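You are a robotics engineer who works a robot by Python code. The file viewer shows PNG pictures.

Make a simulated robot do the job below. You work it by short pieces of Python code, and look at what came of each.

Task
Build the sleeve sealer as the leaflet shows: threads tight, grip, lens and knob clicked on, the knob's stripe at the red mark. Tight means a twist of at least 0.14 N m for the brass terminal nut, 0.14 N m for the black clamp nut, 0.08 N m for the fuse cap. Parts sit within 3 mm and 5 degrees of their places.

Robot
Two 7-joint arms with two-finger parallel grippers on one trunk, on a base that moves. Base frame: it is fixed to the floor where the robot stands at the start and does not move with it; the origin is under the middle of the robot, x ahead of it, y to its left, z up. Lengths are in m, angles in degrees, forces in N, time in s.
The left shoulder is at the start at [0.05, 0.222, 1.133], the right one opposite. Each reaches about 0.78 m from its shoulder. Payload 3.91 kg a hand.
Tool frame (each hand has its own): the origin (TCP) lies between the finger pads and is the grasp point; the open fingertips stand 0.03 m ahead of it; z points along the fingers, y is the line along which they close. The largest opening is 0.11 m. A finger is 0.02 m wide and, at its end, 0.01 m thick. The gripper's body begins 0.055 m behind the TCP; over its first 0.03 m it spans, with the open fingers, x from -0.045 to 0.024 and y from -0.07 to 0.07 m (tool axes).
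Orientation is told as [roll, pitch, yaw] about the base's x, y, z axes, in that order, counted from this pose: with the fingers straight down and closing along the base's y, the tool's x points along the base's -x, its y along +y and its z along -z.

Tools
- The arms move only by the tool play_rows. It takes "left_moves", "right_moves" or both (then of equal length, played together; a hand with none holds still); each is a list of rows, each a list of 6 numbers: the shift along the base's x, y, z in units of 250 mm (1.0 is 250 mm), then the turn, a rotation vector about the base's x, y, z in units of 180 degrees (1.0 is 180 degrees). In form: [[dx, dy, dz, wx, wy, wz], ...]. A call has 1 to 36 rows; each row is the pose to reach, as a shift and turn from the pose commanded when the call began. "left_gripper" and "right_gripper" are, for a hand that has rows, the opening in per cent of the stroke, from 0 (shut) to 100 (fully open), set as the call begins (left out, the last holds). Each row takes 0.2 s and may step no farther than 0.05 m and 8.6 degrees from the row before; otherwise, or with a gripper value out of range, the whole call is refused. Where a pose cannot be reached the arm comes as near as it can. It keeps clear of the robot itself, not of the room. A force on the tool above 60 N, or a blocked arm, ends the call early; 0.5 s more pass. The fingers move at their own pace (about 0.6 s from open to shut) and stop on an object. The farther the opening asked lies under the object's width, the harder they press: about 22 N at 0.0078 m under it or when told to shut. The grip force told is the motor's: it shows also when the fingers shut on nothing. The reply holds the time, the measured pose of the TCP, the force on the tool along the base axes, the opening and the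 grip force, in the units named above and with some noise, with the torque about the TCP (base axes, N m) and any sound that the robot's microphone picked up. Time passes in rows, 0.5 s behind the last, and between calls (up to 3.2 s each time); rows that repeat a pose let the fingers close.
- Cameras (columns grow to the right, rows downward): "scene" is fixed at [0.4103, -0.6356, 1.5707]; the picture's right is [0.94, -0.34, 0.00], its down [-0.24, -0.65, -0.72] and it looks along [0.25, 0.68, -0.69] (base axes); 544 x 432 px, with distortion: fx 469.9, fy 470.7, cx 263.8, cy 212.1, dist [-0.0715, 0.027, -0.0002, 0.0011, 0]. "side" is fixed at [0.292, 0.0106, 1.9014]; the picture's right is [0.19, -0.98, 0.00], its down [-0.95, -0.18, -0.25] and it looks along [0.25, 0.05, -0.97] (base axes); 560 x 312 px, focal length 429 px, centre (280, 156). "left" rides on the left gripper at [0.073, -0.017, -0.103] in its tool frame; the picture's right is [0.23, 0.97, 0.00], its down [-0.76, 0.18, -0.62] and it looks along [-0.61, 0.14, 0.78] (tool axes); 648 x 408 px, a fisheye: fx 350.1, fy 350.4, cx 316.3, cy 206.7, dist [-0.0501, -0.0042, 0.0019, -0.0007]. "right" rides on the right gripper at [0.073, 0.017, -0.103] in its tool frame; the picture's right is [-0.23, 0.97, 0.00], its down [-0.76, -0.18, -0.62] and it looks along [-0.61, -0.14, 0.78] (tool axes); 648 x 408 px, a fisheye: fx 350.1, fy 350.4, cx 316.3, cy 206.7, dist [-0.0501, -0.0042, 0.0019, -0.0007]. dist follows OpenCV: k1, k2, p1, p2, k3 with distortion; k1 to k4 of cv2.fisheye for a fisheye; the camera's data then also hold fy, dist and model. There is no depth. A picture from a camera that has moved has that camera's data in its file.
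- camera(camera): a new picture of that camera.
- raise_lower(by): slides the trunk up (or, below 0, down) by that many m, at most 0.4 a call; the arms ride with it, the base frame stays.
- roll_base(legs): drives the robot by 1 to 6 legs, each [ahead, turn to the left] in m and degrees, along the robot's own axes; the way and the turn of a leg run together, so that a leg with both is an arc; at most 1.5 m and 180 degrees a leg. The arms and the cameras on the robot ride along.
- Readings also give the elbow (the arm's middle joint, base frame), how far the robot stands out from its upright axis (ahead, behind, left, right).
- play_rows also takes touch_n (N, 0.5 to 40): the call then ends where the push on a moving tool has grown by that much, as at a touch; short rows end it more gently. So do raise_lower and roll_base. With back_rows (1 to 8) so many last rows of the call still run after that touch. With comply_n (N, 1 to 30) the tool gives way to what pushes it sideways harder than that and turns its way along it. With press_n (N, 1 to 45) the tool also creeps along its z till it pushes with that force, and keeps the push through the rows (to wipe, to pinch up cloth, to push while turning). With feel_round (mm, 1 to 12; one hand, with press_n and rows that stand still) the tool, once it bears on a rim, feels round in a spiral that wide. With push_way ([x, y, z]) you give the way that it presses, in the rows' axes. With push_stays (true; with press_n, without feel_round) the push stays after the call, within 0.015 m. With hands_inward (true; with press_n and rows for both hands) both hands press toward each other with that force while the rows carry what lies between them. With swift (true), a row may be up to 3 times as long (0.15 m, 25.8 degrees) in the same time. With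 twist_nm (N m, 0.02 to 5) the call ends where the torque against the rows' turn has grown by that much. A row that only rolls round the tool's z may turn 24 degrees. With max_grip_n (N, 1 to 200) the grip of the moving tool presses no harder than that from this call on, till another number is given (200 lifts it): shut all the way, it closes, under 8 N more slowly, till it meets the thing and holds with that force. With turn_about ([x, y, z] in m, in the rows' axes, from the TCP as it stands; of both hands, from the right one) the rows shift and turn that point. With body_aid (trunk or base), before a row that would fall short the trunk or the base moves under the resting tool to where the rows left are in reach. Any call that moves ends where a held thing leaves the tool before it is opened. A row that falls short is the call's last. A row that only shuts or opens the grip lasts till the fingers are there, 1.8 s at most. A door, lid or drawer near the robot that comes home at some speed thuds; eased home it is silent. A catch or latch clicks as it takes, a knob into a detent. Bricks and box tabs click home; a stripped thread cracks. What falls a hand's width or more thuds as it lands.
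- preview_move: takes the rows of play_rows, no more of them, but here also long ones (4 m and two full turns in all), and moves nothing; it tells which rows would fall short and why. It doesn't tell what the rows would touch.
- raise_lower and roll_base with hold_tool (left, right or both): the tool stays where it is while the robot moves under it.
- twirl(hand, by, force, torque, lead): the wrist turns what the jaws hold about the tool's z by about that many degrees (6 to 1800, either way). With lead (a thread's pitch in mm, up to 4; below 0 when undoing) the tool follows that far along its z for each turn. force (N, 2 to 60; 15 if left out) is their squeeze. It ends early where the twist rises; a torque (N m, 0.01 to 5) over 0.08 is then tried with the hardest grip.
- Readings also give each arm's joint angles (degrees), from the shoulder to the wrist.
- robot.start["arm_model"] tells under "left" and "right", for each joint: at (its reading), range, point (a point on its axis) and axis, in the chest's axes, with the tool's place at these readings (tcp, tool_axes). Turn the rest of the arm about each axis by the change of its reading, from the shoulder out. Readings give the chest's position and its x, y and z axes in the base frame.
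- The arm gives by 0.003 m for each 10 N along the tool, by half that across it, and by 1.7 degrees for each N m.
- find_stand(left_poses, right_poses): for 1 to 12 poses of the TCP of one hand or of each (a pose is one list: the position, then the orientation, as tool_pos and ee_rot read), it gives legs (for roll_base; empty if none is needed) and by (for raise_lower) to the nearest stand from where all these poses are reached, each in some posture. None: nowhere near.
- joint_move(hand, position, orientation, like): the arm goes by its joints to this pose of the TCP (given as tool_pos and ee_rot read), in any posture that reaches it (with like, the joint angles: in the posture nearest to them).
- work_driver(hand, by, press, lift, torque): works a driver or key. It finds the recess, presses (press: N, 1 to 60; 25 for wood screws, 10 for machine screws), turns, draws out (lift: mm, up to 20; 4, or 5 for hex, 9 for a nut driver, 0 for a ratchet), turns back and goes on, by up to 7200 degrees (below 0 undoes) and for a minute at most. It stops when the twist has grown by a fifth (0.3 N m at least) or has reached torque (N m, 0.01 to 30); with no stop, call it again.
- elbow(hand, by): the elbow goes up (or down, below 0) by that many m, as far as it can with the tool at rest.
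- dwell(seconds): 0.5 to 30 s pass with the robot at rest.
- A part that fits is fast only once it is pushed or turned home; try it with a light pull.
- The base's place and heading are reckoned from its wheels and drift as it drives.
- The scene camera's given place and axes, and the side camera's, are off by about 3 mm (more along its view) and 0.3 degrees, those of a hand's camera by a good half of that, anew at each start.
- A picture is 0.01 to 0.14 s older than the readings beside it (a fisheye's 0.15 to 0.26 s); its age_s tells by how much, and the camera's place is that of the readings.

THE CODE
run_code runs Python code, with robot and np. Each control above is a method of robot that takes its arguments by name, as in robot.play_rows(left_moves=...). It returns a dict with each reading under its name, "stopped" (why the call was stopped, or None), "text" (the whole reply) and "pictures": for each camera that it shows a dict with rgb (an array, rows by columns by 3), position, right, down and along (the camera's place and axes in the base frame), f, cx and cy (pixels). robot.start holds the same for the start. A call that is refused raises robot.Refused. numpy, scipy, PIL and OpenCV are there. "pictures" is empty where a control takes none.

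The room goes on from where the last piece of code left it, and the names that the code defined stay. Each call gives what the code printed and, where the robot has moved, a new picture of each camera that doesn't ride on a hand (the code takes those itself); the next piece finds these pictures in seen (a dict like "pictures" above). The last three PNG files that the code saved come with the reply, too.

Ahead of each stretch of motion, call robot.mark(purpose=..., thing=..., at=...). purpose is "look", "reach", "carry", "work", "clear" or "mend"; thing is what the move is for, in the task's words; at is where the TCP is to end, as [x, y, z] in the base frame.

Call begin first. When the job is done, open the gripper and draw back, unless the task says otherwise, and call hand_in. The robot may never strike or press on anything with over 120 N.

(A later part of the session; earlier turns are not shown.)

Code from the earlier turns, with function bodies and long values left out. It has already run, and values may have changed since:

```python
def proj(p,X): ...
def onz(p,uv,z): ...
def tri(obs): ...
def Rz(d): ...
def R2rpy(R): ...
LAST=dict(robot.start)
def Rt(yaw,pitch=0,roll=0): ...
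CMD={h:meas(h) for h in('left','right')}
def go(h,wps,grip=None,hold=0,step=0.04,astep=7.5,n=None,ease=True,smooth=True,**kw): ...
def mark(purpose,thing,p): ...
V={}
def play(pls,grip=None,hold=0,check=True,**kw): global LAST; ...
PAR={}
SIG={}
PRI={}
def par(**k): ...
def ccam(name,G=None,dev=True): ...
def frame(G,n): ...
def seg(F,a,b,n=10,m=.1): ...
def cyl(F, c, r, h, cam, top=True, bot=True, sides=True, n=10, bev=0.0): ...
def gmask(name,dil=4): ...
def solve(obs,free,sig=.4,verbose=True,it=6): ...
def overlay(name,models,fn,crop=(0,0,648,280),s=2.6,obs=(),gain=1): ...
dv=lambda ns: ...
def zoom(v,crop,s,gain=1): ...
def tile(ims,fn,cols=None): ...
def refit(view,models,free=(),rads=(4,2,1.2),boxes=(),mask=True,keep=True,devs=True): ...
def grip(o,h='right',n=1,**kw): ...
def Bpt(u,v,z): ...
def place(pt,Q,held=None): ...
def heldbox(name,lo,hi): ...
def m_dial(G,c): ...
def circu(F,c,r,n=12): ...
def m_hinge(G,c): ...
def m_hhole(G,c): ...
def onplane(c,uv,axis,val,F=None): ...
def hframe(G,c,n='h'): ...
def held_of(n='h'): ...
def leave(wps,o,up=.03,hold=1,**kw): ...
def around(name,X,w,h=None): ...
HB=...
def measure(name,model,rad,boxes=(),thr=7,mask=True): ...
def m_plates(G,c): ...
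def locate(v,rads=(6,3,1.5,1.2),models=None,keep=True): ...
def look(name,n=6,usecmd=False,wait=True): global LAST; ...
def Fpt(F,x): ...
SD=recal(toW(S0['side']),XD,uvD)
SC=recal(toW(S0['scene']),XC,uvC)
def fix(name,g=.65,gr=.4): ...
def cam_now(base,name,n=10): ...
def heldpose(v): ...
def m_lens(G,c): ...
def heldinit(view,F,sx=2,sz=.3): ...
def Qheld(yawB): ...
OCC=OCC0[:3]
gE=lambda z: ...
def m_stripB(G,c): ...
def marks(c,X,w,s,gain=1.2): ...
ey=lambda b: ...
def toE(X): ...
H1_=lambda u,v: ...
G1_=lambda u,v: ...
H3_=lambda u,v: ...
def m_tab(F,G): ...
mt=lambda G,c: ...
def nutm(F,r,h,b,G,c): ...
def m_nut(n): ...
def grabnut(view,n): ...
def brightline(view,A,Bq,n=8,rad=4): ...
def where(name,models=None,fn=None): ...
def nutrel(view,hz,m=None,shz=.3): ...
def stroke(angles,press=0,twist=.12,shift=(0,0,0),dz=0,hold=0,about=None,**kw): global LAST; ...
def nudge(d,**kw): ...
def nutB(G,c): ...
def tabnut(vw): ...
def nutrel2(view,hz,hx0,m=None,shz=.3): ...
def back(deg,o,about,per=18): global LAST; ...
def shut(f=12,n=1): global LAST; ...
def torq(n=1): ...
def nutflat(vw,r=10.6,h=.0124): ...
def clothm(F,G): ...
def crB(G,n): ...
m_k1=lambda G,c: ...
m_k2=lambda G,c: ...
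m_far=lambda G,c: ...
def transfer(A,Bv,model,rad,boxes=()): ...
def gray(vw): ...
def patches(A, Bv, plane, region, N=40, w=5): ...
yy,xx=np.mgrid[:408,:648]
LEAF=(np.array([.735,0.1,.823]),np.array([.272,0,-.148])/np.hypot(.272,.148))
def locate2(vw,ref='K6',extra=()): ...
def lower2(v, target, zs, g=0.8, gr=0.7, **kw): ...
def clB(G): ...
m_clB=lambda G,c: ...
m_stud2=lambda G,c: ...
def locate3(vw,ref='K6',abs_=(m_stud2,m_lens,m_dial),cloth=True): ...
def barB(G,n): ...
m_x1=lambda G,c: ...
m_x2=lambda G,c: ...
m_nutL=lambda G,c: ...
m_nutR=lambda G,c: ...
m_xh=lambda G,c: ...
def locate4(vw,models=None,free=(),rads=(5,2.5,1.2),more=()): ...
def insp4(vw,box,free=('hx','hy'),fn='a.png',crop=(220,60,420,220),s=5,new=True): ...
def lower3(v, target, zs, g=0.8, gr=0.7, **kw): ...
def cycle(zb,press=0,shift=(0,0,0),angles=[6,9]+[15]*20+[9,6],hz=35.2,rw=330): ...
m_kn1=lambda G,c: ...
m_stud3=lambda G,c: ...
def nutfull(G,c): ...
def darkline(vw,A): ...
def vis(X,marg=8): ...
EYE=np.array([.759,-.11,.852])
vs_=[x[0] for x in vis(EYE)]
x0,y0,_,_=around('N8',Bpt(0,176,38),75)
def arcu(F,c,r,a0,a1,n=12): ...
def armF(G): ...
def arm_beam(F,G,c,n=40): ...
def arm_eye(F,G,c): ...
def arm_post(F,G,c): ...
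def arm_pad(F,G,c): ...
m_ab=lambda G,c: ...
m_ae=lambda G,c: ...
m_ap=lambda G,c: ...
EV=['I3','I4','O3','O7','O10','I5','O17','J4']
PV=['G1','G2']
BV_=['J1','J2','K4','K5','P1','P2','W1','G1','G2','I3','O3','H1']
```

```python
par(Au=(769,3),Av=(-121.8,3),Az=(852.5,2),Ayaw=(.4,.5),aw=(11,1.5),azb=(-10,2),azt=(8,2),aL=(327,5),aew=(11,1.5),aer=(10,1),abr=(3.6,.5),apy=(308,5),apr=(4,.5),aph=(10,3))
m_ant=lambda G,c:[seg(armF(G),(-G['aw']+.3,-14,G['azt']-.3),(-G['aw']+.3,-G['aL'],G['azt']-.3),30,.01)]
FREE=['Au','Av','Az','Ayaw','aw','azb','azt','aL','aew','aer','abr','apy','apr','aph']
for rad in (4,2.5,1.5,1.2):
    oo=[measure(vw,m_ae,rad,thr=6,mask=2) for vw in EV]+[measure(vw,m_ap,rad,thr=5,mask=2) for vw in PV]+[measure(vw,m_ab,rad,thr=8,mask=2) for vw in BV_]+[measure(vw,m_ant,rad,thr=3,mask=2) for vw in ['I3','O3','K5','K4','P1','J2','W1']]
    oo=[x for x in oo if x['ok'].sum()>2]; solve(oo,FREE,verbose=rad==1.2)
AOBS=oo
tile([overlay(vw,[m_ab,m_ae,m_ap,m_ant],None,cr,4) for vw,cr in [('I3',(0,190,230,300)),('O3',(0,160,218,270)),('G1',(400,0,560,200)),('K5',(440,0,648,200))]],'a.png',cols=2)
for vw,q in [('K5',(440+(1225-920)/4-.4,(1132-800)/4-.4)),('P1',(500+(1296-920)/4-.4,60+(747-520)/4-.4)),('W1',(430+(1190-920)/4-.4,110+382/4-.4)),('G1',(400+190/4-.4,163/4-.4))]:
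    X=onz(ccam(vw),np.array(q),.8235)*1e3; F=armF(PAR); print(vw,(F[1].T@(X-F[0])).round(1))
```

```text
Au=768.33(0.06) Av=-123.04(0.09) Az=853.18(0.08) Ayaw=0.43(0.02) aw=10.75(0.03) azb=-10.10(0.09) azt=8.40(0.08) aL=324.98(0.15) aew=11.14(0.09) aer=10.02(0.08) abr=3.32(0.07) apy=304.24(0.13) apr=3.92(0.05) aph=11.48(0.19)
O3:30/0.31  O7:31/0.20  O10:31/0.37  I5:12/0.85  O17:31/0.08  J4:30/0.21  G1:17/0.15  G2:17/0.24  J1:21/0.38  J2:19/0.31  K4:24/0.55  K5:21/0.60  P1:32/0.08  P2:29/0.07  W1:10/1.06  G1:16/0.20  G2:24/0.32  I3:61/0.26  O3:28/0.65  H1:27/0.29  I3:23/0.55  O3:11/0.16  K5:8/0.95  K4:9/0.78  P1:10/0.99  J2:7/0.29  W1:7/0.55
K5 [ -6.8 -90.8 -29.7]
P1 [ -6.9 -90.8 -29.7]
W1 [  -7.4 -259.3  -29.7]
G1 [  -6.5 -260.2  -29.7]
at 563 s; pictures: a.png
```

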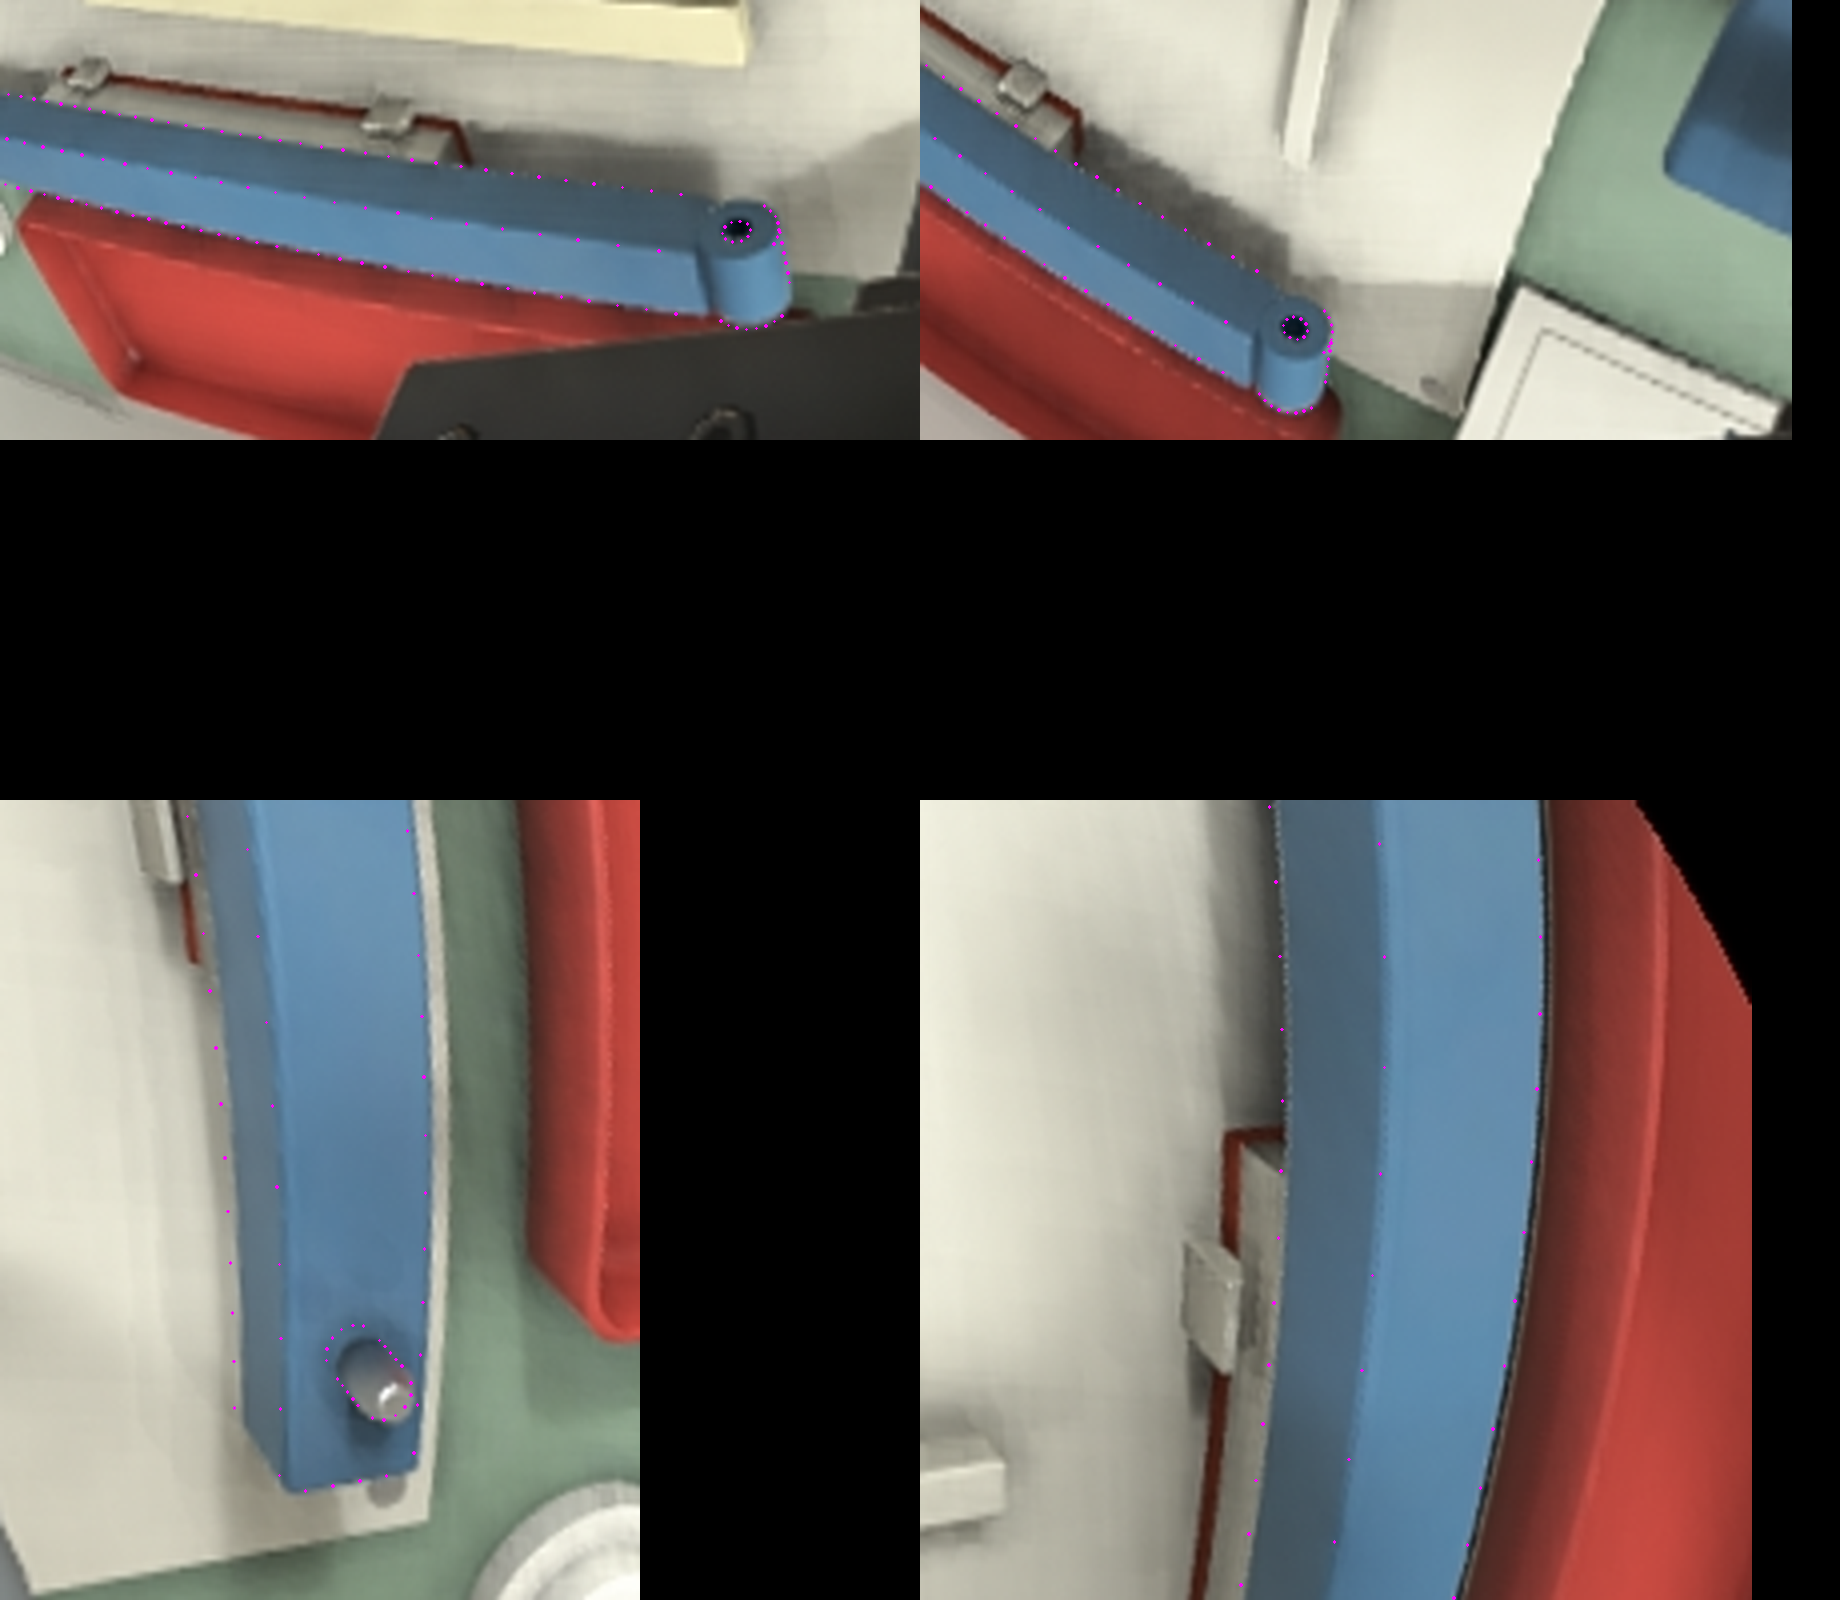

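```python
p,Q=CMD['right']; mark('clear','second black clamp nut',p+[0,0,.03])
AF=armF(PAR); GP=Fpt(AF,(0,-166,25)) ; print(GP); GP=(AF[0]+AF[1]@np.array([0,-166,25.]))*1e-3; print(GP)
tg=GP+[0,0,.028]; Qn=Rt(-90+PAR['Ayaw'])
mark('reach','blue arm',GP)
r=leave([(np.array([.60,-.02,.97]),Rt(-84)),(np.array([.70,-.21,.96]),Qn),(tg+[-.012,.012,.022],Qn),(tg,Qn)],.036,up=.028,hold=0)
look('X1',usecmd=True)
o=refit('X1',[m_ab],[],rads=(5,2.5,1.2),keep=False); print(ccam('X1')['T'][0]*1e3,R2rpy(ccam('X1')['T'][1]))
overlay('X1',[m_ab,m_ae,m_ap],'a.png',(0,0,648,300),2.6,obs=o)
```

```text
[ 0.7696 -0.289   0.8782]
[ 0.7696 -0.289   0.8782]
t 566.5 stopped: None
right pos [ 0.7675 -0.29    0.904 ] d_cmd mm [-2.1 -0.9 -2.2] drot [-0.1   0.2   0.27] F [ 1.2 -0.4 -0.8] T [-0.02 -0.04  0.02] open 0.0357 grip 0.1 q [70.4, 54.6, -80.1, 51.1, -95.0, 78.3, -82.8]
  >> right joints allow a turn about the tool's z of: [250.0, -90.0]
X1 read [ 768.4661 -289.5861  904.9724] vs cmd mm [-1.11 -0.55 -1.21] rot [-0.06  0.08  0.22] F ['right_mean force: [-0.05, -0.05, -0.07]']

X1:35/0.21
X1 dev [-0.33, -0.0, -1.41, 0.01, 0.09, 0.1]
[ 768.1315 -289.5877  903.5594] [ -0.1701  -0.0499 -89.2499]
at 567 s; pictures: scene, side, a.png
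```

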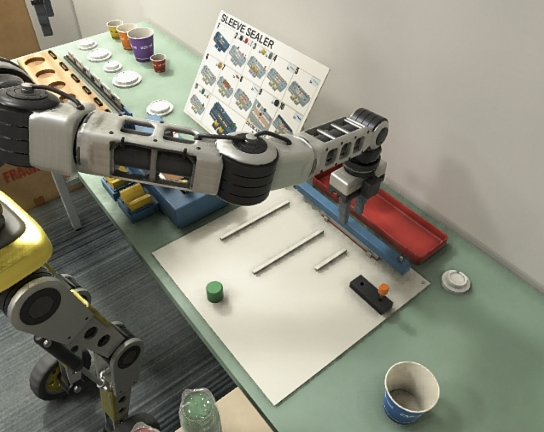

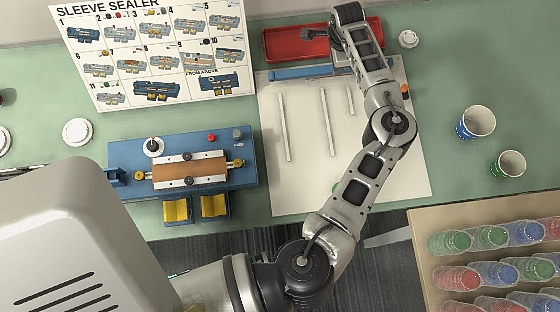

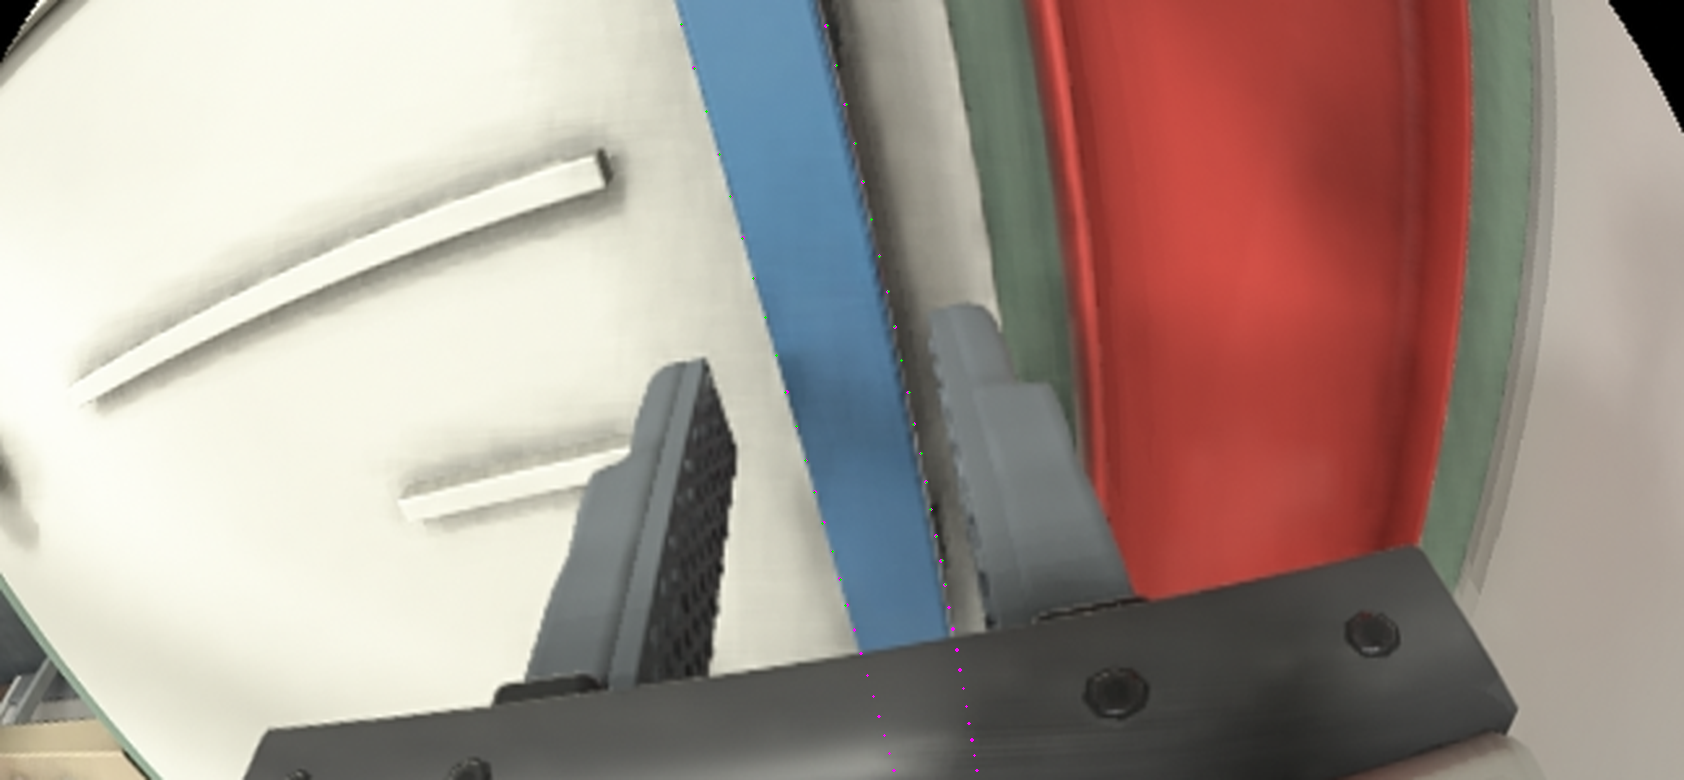

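```python
PAR['X1.z']=-1.0; fix('X1',.7,.6); p,Q=CMD['right']; pc,Qc_=ccam('X1')['T']; d=(GP-pc)*np.array([.8,.8,1]); print(d)
dy=(-90+PAR['Ayaw'])-R2rpy(Qc_)[2]; Qn=Rz(.7*dy)@Q
r=play({'right':[(p+d*[1,1,k],Qn) for k in (.35,.7,.92,1)]},touch_n=3)
r=grip(0,max_grip_n=200)
look('X2',usecmd=True); PAR['X2.z']=-1.0; SIG['X2.z']=.3; PRI['X2.z']=-1
o=refit('X2',[m_ab],[],rads=(4,2.5,1.2),keep=False); print(ccam('X2')['T'][0]*1e3,R2rpy(ccam('X2')['T'][1]))
overlay('X2',[m_ab,m_ae,m_ap],'a.png',(0,0,648,300),2.6,obs=o)
```

```text
fix X1 [ 768.1315 -289.5877  903.9724] vs cmd mm [-1.44 -0.55 -2.21] rot [-0.05  0.17  0.32]
[ 0.0012  0.0004 -0.0258]
t 568.6 stopped: None
right pos [ 0.7698 -0.289   0.8784] d_cmd mm [ 0.1 -0.  -0.4] drot [-0.07 -0.    0.2 ] F [-0.2 -0.6  0. ] T [0.01 0.04 0.04] open 0.0357 grip 0.0 q [68.0, 52.2, -80.2, 47.1, -94.7, 75.4, -84.4]
  >> right joints allow a turn about the tool's z of: [250.0, -80.0]
t 569.1 stopped: None
right pos [ 0.7697 -0.289   0.8785] d_cmd mm [-0.  -0.  -0.3] drot [ 0.03 -0.   -0.1 ] F [0.  0.  0.1] T [ 0.05  0.02 -0.04] open 0.0216 grip 21.9 q [67.9, 52.2, -80.1, 47.2, -94.7, 75.4, -84.0]
  >> left_mean force: [-0.13, 0.2, -0.09]
  >> right_mean force: [-0.37, -0.07, 0.26]
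  >> right joints allow a turn about the tool's z of: [250.0, -80.0]
X2 read [ 769.9177 -288.9759  879.0066] vs cmd mm [0.2  0.   0.16] rot [-0.04  0.01  0.02] F ['right_mean force: [-0.54, -0.07, 0.52]']

X2:16/0.09
X2 dev [-0.78, -0.01, -0.85, 0.0, -0.02, -0.04]
[ 769.1366 -288.9819  878.1563] [ -0.0946  -0.0691 -89.6234]
at 570 s; pictures: scene, side, a.png
```

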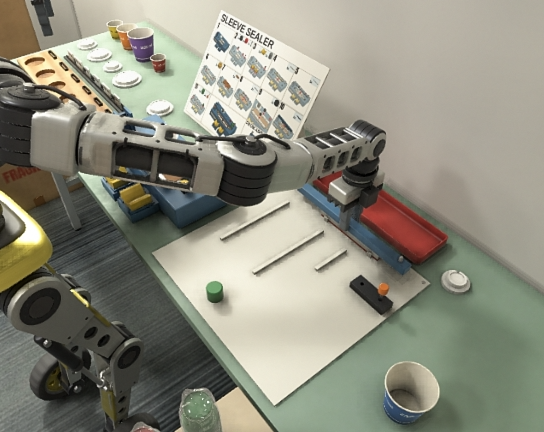

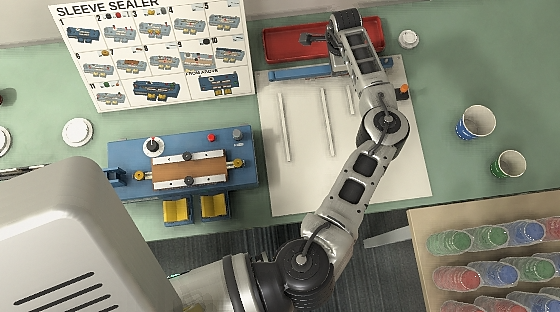

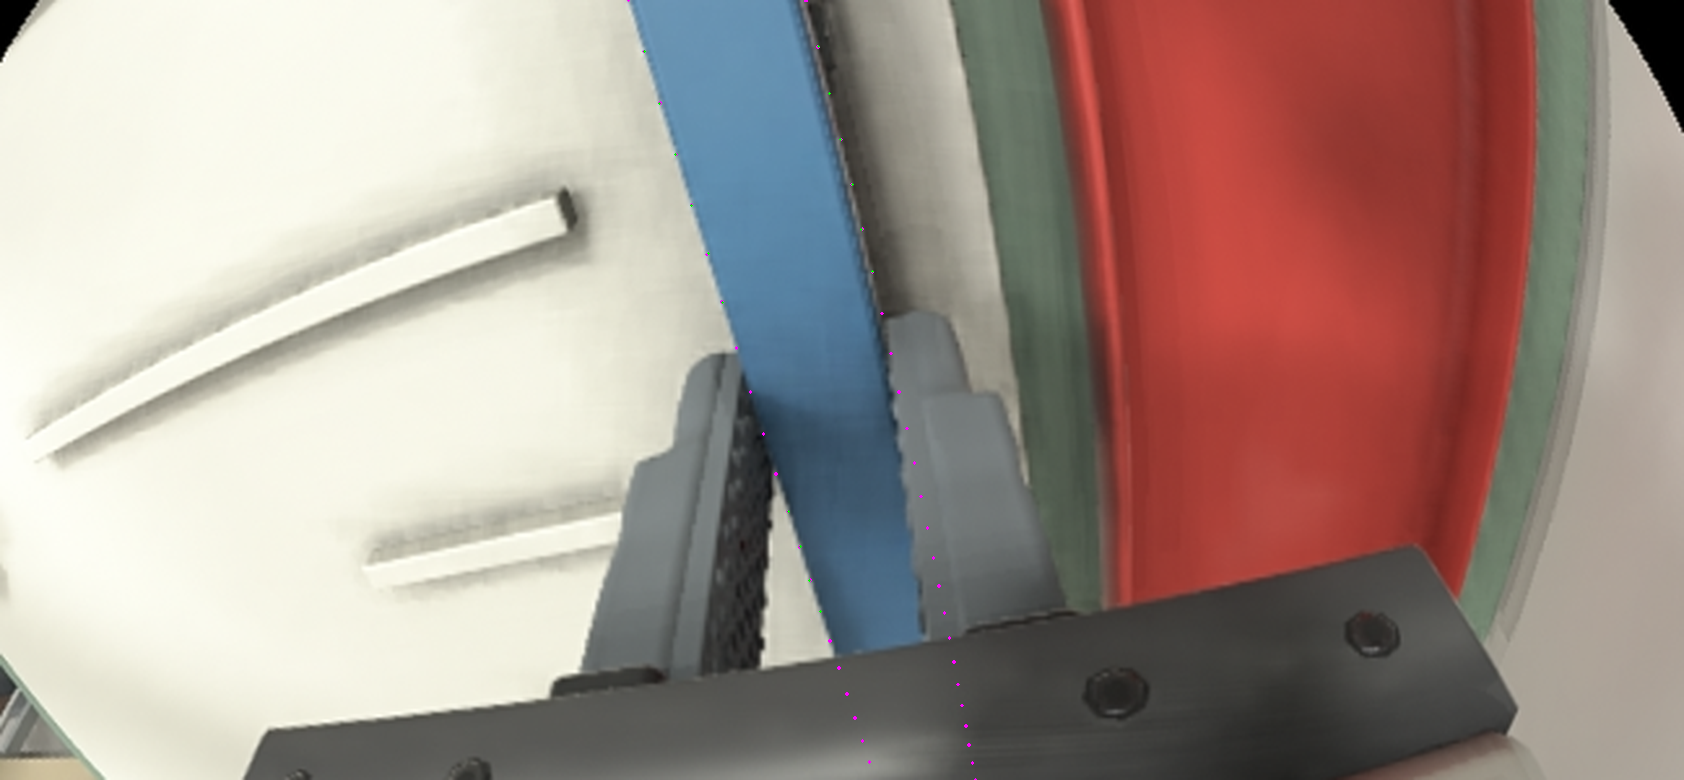

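```python
PAR['aw']=10.9
heldinit('X2',armF(PAR),sx=.01,sz=.3); par(hy=(0.1,.5),hrc=(-89.98,.1))
def mh(G,c):
    F=hframe(G,c); return [seg(F,(-G['aw'],-70,G['azt']-.2),(-G['aw'],-215,G['azt']-.2),30,0)]
def mh2(G,c):
    F=hframe(G,c); return [seg(F,(G['aw'],-70,G['azb']+.2),(G['aw'],-150,G['azb']+.2),20,0),seg(F,(G['aw']-.6,-70,G['azt']),(G['aw']-.6,-150,G['azt']),20,0)]
o2=refit('X2',[mh],['hy','hrc'],rads=(2.5,1.2),mask=1,keep=False,devs=False); print('hy at the TCP',PAR['hy']-166*np.sin(np.radians(PAR['hrc']+90)))
fix('X2',.5,.3); p,Q=CMD['right']; Qn=Qheld(0); HELD=held_of(); tgt=place(Bpt(0,172,69.5),Qn); print(tgt[0],R2rpy(Qn))
mark('carry','blue arm',tgt[0])
r=play({'right':[(p+[0,0,dz],Q) for dz in (.003,.009,.018,.026)]},hold=2)
T=torq(1); look('X3',wait=False)
o2=refit('X3',[mh],['hy','hrc'],rads=(2.5,1.2),mask=1,keep=False,devs=False)
overlay('X3',[mh,mh2],'a.png',(220,0,400,270),4.5,obs=o2)
```

```text
expected [165.98   0.32  24.78] [ -0.09   0.07 -90.05]
hy=0.50(0.14) hrc=-90.03(0.05)
X2:16/0.12
hy at the TCP 0.5937613368366307
fix X2 [ 769.1366 -288.9819  878.1563] vs cmd mm [-0.58 -0.   -0.69] rot [-0.04 -0.01 -0.02]
[0.5315 0.1113 0.9736] [ -0.0946  -0.0691 -89.6501]
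t 570.9 stopped: None
right pos [ 0.7712 -0.2882  0.9062] d_cmd mm [1.8 0.8 1.7] drot [0.04 0.   0.01] F [ 0.2 -0.2 -1.9] T [-0.02  0.02  0.03] open 0.0217 grip 22.1 q [70.6, 54.2, -79.8, 50.5, -95.2, 78.6, -82.7]
  >> left_mean force: [-0.27, -0.54, -0.15]
  >> right_mean force: [-0.27, 0.03, -2.23]
  >> right joints allow a turn about the tool's z of: [250.0, -90.0]
T [ 0.006 -0.013  0.   ] [0.] F ['right_mean force: [-0.32, -0.28, -2.03]']
X3 read [ 770.4436 -288.9115  905.5224] vs cmd mm [1.02 0.07 1.02] rot [0.   0.02 0.05] F ['right_mean force: [-0.27, 0.03, -2.23]']
hy=0.54(0.14) hrc=-90.02(0.05)
X3:16/0.08
at 571 s; pictures: scene, side, a.png
```

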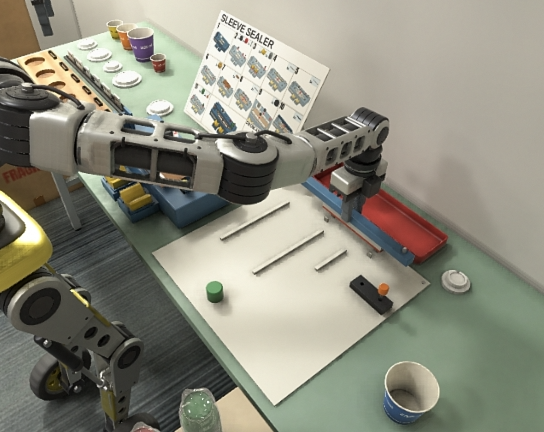

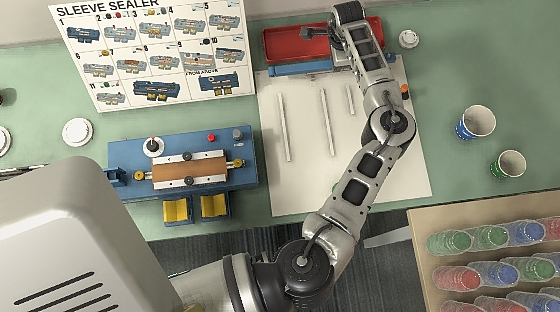

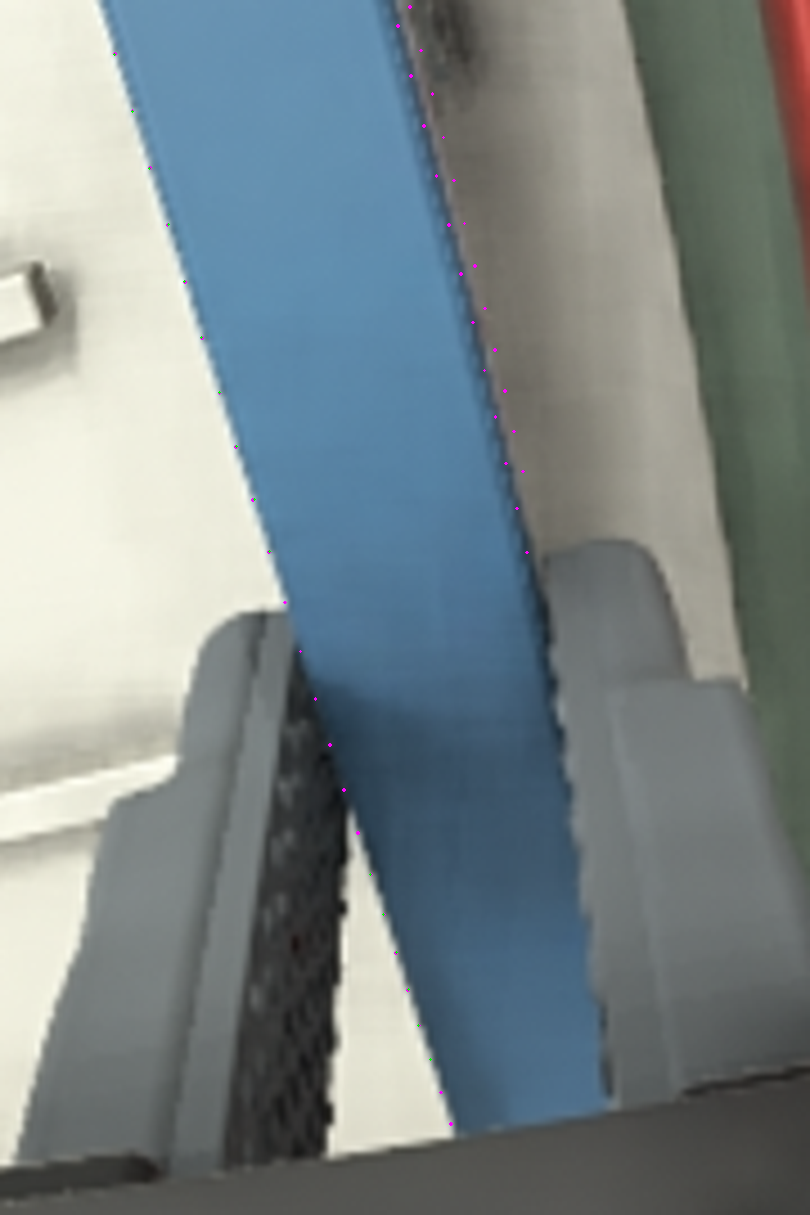

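```python
PAR['hy']=.1; PAR['hrc']=-90.0; HELD=held_of(); p,Q=CMD['right']; Qn=Qheld(0); tgt=place(Bpt(0,172,69.5),Qn)
r=go('right',[(np.array([.725,-.289,.945]),Q),(np.array([.64,-.26,.98]),Qn),(np.array([.56,-.12,.99]),Qn),(tgt[0]+[.002,-.04,.012],Qn),tgt],step=.035)
look('X4'); ABX=((-160,-11.5,15),(177,11.5,36)); HB['X4']=ABX
PADB=lambda vw:[heldbox(vw,(-95,-7.5,35),(77,7.5,55))]
m_kn=lambda G,c:nutm((Bpt(-30,0,20.0)*1e3,np.eye(3)),G['kr'],G['kh'],G['kb'],G,c)+nutm((Bpt(30,0,20.0)*1e3,np.eye(3)),G['kr'],G['kh'],G['kb'],G,c)
def locate5(vw,ref='K6'):
    occ=[heldbox(vw,*HB[vw])]+PADB(vw)+[(clB(PAR),(-41,-90,-1.5),(41,90,0))]+list(OCC)+[(frame(PAR,'B'),(s*30-8.5,-86,11),(s*30+8.5,86,19.2)) for s in(1,-1)]
    for rad in (4,2,1.2):
        o=[transfer(ref,vw,m,rad,occ) for m in (m_k1,m_k2,m_far)]+[measure(vw,m,rad,occ,thr=5,mask=2) for m in (m_lens,m_dial,m_kn,m_xh)]
        o=[x for x in o if x['ok'].sum()>2]; pl=patches(ref,vw,LEAF,(xx>572)&(yy<235))
        o+=[x for x in (pl,) if x and len(x['m'])>2]; sd=solve(o,dv([vw]),verbose=rad==1.2)
    print(vw,'dev',[round(PAR[k],2) for k in dv([vw])],'sd',[round(float(sd[k]),2) for k in dv([vw])]); return o
o=locate5('X4'); print(heldpose('X4'))
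old=dict(PAR); o2=refit('X4',[mh],['hy','hrc'],rads=(2.5,1.2),mask=1,keep=False,devs=False); PAR['hy']=.1; PAR['hrc']=-90.0
overlay('X4',[m_k1,m_k2,m_far,m_lens,m_kn,m_xh,mh],'a.png',(0,0,648,300),2.6,obs=o)
def armpts(F): return np.array([(F[0]+F[1]@np.array(x,float))*1e-3 for x in [(-11,0,0),(11,0,10),(-11,0,10),(0,-304.2,19.9),(-11,-325,8),(11,-325,8),(-11,-325,-10)]])
FA=hframe(PAR,ccam('X4')); sc=cam_now(SC,'scene'); sd_=cam_now(SD,'side'); P_=armpts(FA)
tile([marks(sd_,np.vstack([P_[:3],[Bpt(s*15,175,55.6) for s in(1,-1)]]),20,14),marks(sd_,P_[3:],20,14),marks(sc,P_[3:],20,14)],'b.png')
```

```text
t 575.4 stopped: None
right pos [0.5326 0.1137 0.9754] d_cmd mm [0.6 2.4 1.8] drot [-0.03  0.01  0.02] F [-0.3  0.3 -1.7] T [0.01 0.01 0.  ] open 0.0217 grip 22.1 q [75.3, 26.1, -84.0, 112.7, -102.3, 94.6, 6.9]
  >> right joints allow a turn about the tool's z of: [170.0, -180.0]
X4 read [532.8834 112.8634 975.706 ] vs cmd mm [0.93 1.59 2.07] rot [-0.06  0.01  0.11] F ['right_mean force: [0.15, -0.05, -2.57]']

X4:25/0.27  X4:5/0.09  X4:18/0.21  X4:30/0.12  X4:40/0.37  X4:20/0.27  X4:62/0.04
X4 dev [-0.31, -0.78, -0.97, -0.06, 0.03, -0.0] sd [0.08, 0.1, 0.11, 0.06, 0.04, 0.02]
(array([  0.3 , 172.75,  70.26]), array([-0.12,  0.04,  0.1 ]))
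hy=0.62(0.14) hrc=-89.98(0.06)
X4:16/0.18
at 576 s; pictures: scene, side, a.png, b.png
```

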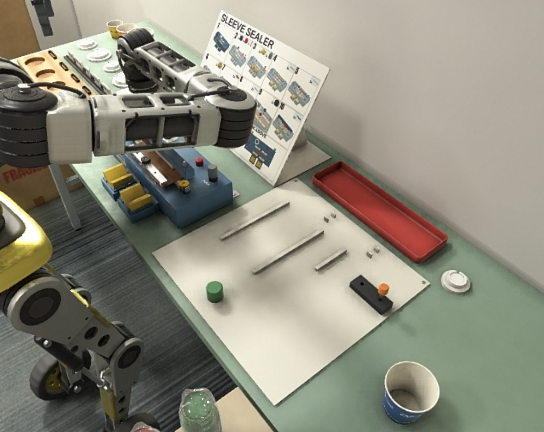

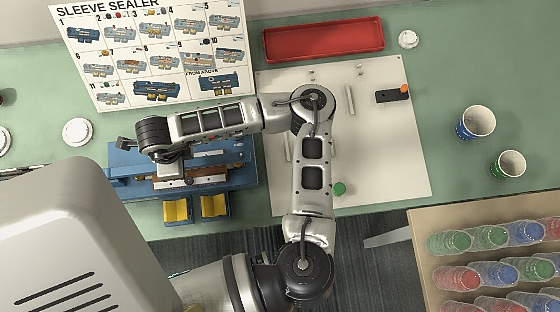

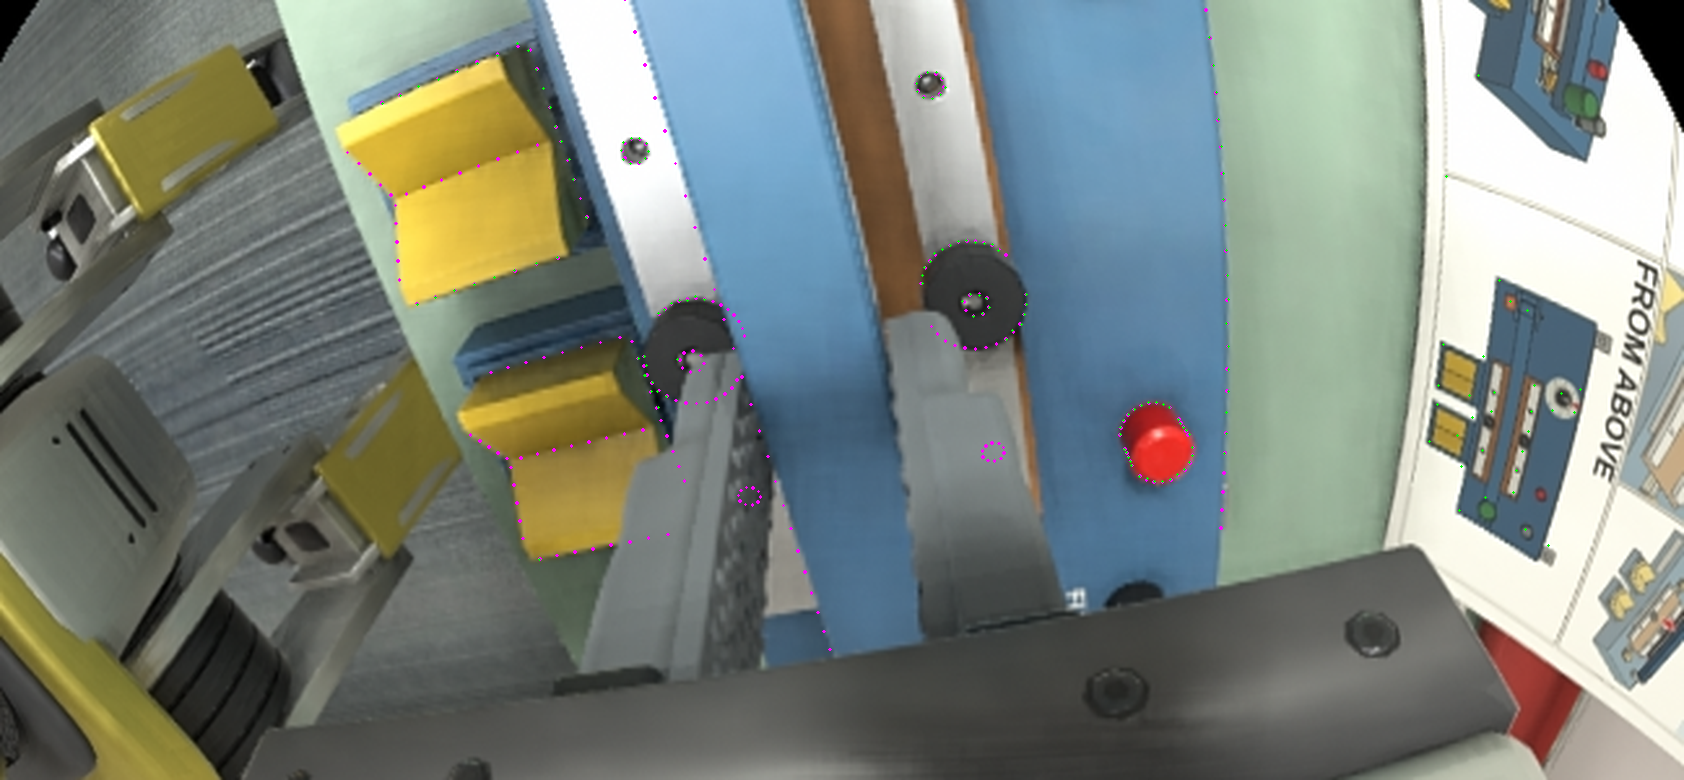

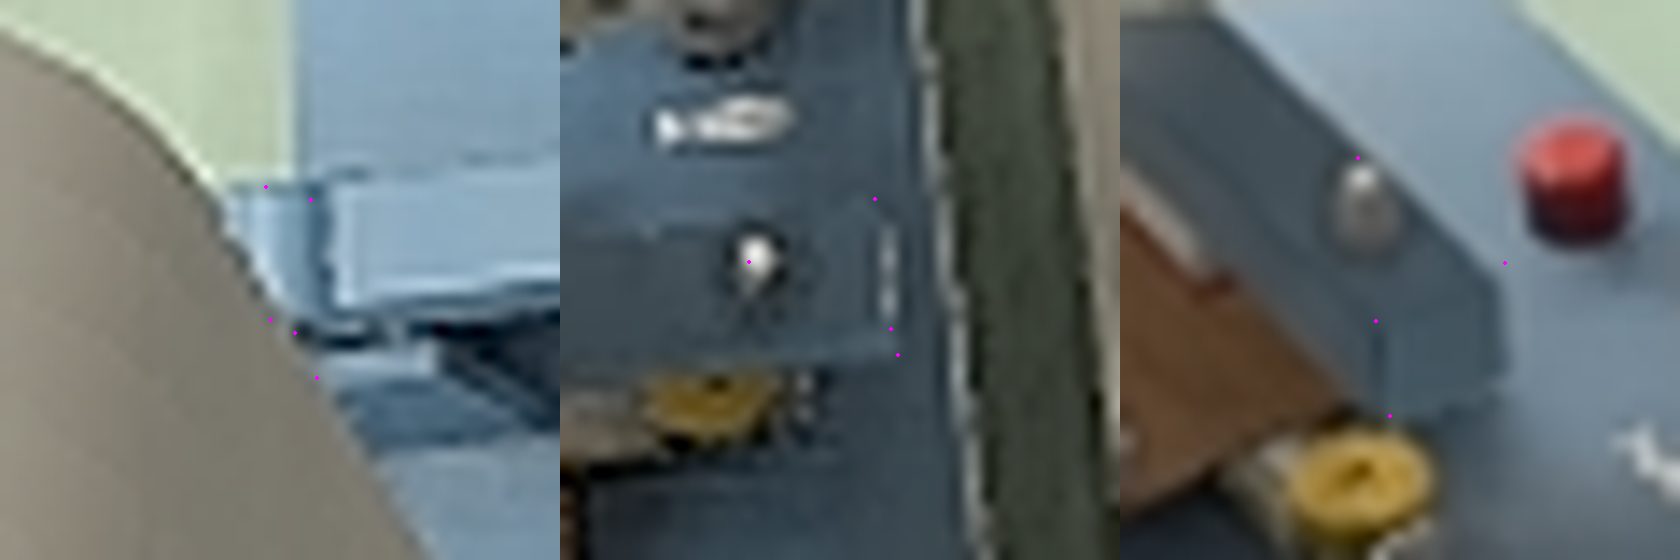

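```python
fix('X4',.8,.6)
r=lower2('X4',(0,172.3),[68.3,66.8,65.3,63.8,62,59],g=.7,gr=.6,touch_n=1.1)
look('X5'); HB['X5']=ABX; o=locate5('X5'); print(heldpose('X5')); print(LAST['right_wrist_torque'])
o2=refit('X5',[mh],['hy','hrc'],rads=(2.5,1.2),mask=1,keep=False,devs=False); PAR['hy']=.1; PAR['hrc']=-90.0
FA=hframe(PAR,ccam('X5')); sc=cam_now(SC,'scene'); sd_=cam_now(SD,'side'); P_=armpts(FA)
tile([marks(sd_,np.vstack([P_[:3],[Bpt(s*15,175,55.6) for s in(1,-1)]]),20,14),marks(sd_,P_[3:],20,14),marks(sc,P_[3:],20,14)],'b.png')
```

```text
fix X4 [532.5699 112.085  974.7406] vs cmd mm [0.62 0.81 1.1 ] rot [-0.12  0.04  0.11]
shift [-0.21 -0.32] rot [ 0.07 -0.02 -0.06]
t 577.5 stopped: None
right pos [0.533  0.1125 0.9641] d_cmd mm [1.  0.9 1. ] drot [-0.03  0.01  0.02] F [ 0.3  0.1 -3.1] T [-0.01  0.01 -0.03] open 0.0217 grip 22.0 q [74.1, 26.4, -85.0, 112.5, -103.8, 93.5, 6.5]
  >> right joints allow a turn about the tool's z of: [170.0, -180.0]
held (by readings) in B [  0.09 172.3   58.92]
X5 read [532.3652 111.7786 963.338 ] vs cmd mm [0.32 0.21 0.28] rot [-0.04  0.01  0.12] F ['right_mean force: [0.52, 0.06, -2.43]']

X5:24/0.38  X5:18/0.20  X5:25/0.17  X5:39/0.29  X5:20/0.37  X5:62/0.04
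X5 dev [-0.03, -0.77, 0.04, -0.01, -0.01, -0.04] sd [0.07, 0.1, 0.12, 0.06, 0.04, 0.02]
(array([  0.14, 171.71,  59.11]), array([-0.04,  0.  ,  0.08]))
[0.0, 0.0, 0.0]
hy=0.32(0.14) hrc=-89.86(0.06)
X5:16/0.16
at 578 s; pictures: scene, side, b.png
```

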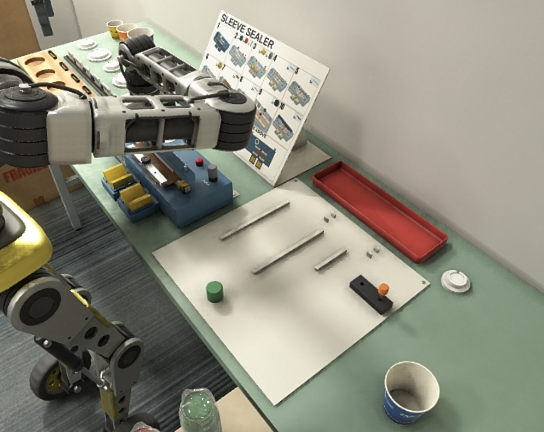

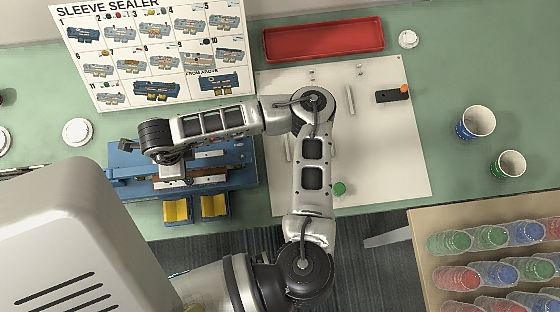

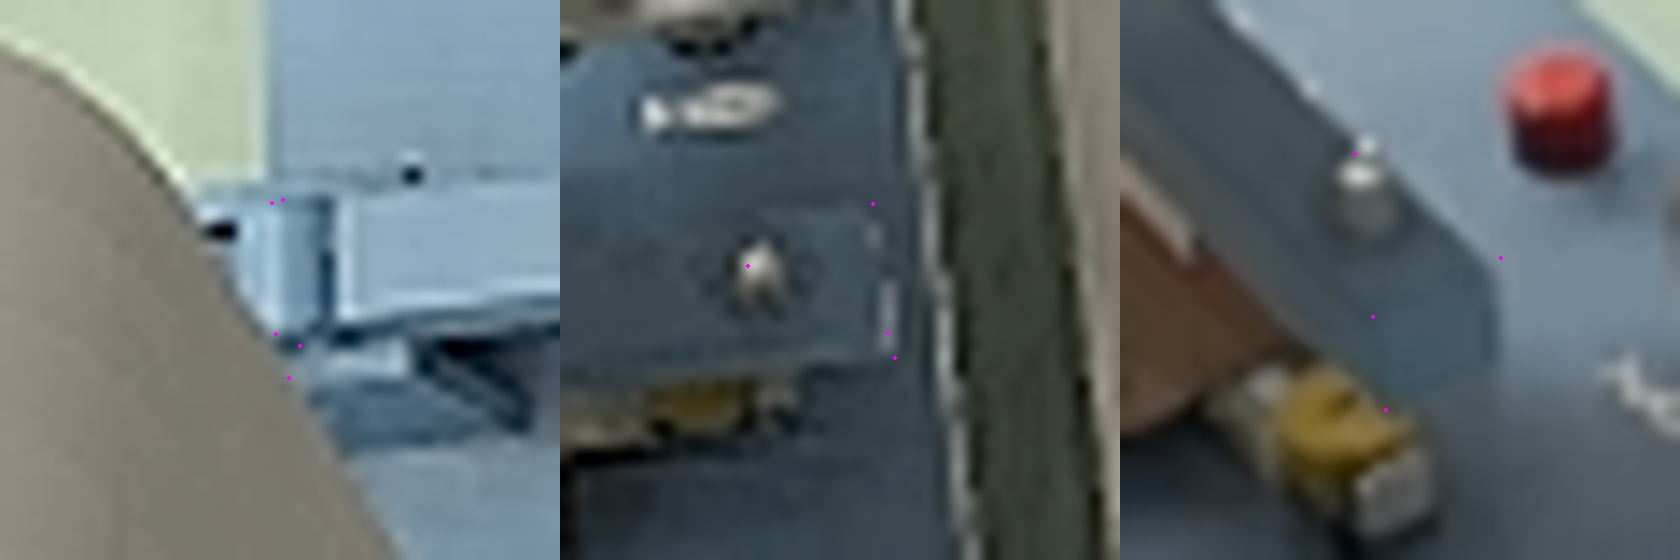

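```python
fix('X5',.8,.6)
r=lower2('X5',(0,172.3),[55,50,46,44,42.8],g=.7,gr=.5,touch_n=1.2)
look('X6'); HB['X6']=ABX; o=locate5('X6','K7'); print(heldpose('X6'))
if not r['stopped']:
    fix('X6',.8,.5); p,Q=CMD['right']; ev=frame(PAR,'B')[1][:,1]
    r=play({'right':[(p+ev*d,Q) for d in np.arange(1,8)*.0009]},touch_n=2,check=False)
    look('X7'); HB['X7']=ABX; o=locate5('X7','K7'); print(heldpose('X7'))
```

```text
fix X5 [532.3383 111.0075 963.3797] vs cmd mm [ 0.29 -0.56  0.32] rot [-0.04  0.    0.08]
shift [-0.1   0.41] rot [ 0.02 -0.   -0.04]
t 579.3 stopped: None
right pos [0.5329 0.1127 0.9485] d_cmd mm [0.8 1.2 1.6] drot [-0.03  0.01  0.01] F [-0.4 -0.6 -2.6] T [-0.02 -0.04 -0.03] open 0.0217 grip 21.9 q [72.6, 26.2, -86.4, 111.6, -105.9, 91.9, 6.1]
  >> right joints allow a turn about the tool's z of: [170.0, -180.0]
held (by readings) in B [  0.08 172.24  42.79]
X6 read [532.1396 112.1145 947.9692] vs cmd mm [0.08 0.59 1.03] rot [-0.05  0.03  0.08] F ['right_mean force: [0.18, 0.06, -2.6]']

X6:18/0.26  X6:18/0.14  X6:19/0.26  X6:20/0.27  X6:20/0.36  X6:50/0.04
X6 dev [0.21, -0.06, -0.85, -0.05, 0.03, -0.01] sd [0.07, 0.09, 0.13, 0.06, 0.05, 0.02]
(array([  0.13, 172.73,  42.68]), array([-0.1 ,  0.06,  0.08]))
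fix X6 [532.3461 112.0565 947.1224] vs cmd mm [0.29 0.53 0.18] rot [-0.1   0.06  0.07]
t 581.6 stopped: stopped in row 6 (right hand): the force on the tool changed by as much as was asked; the commanded pose now lies on the row's line, as far along as the tool got
right pos [0.5327 0.1147 0.9477] d_cmd mm [ 0.4 -3.6  0.6] drot [ 0.02 -0.03 -0.03] F [-0.4 -1.2 -2.9] T [0.   0.04 0.  ] open 0.0217 grip 21.8 q [72.7, 25.6, -86.3, 111.1, -105.9, 92.0, 6.2]
  >> right joints allow a turn about the tool's z of: [170.0, -180.0]
  >> stopped in row 6 (right hand): the force on the tool changed by as much as was asked; the commanded pose now lies on the row's line, as far along as the tool got
   synced [0.5326 0.1144 0.9474]
X7 read [532.5076 114.4382 947.3838] vs cmd mm [-0.06  0.03 -0.01] rot [ 0.01  0.   -0.01] F ['right_mean force: [0.34, -0.64, -2.34]']

X7:19/0.30  X7:18/0.15  X7:18/0.20  X7:6/0.76  X7:18/0.20  X7:20/0.53  X7:50/0.03
X7 dev [-0.01, 0.17, -0.27, 0.03, -0.03, 0.03] sd [0.07, 0.09, 0.13, 0.06, 0.05, 0.02]
(array([  0.4 , 175.31,  42.86]), array([-0.04, -0.01,  0.06]))
at 582 s; pictures: scene, side
```

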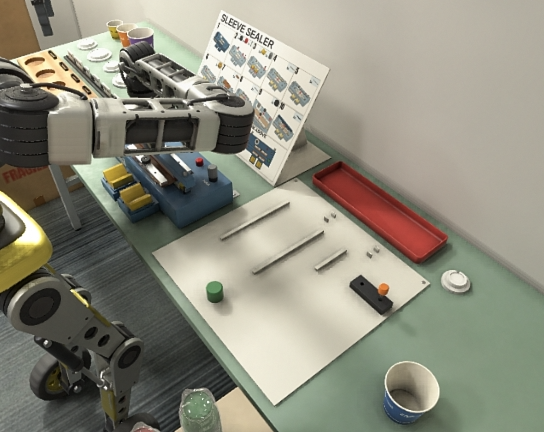

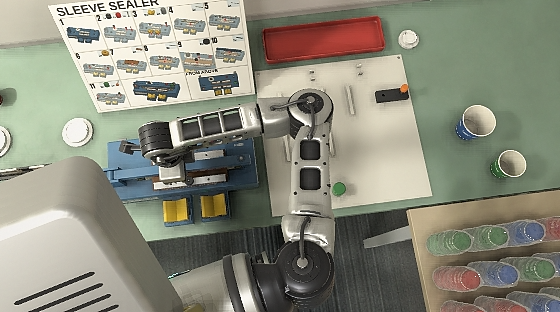

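```python
p,Q=CMD['right']; d=np.array([-.0002,-.0004,0])
r=play({'right':[(p+d-[0,0,dz],Q) for dz in (.0008,.0016,.0024,.0032,.004)]},touch_n=2.6,check=False)
look('X8'); HB['X8']=ABX; o=locate5('X8','K7'); print(heldpose('X8'))
```

```text
t 583.4 stopped: stopped in row 4 (right hand): the force on the tool changed by as much as was asked; the commanded pose now lies on the row's line, as far along as the tool got
right pos [0.533  0.1144 0.9479] d_cmd mm [0.6 0.4 4.5] drot [ 0.05 -0.01 -0.02] F [ 0.9 -0.2 -2.7] T [-0.   -0.01  0.01] open 0.0217 grip 22.6 q [72.6, 25.7, -86.4, 111.0, -105.9, 91.9, 6.1]
  >> right joints allow a turn about the tool's z of: [170.0, -180.0]
  >> stopped in row 4 (right hand): the force on the tool changed by as much as was asked; the commanded pose now lies on the row's line, as far along as the tool got
   synced [0.5323 0.1148 0.9475]
X8 read [532.4164 114.8268 947.6054] vs cmd mm [0.13 0.07 0.1 ] rot [-0. -0. -0.] F ['right_mean force: [-0.11, 0.19, -2.4]']

X8:19/0.27  X8:18/0.08  X8:17/0.23  X8:6/0.62  X8:18/0.10  X8:20/0.42  X8:48/0.03
X8 dev [0.39, -0.18, -1.14, -0.03, 0.01, 0.0] sd [0.07, 0.08, 0.12, 0.06, 0.05, 0.02]
(array([  0.65, 175.33,  42.1 ]), array([-0.08,  0.03,  0.07]))
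at 584 s; pictures: scene, side
```

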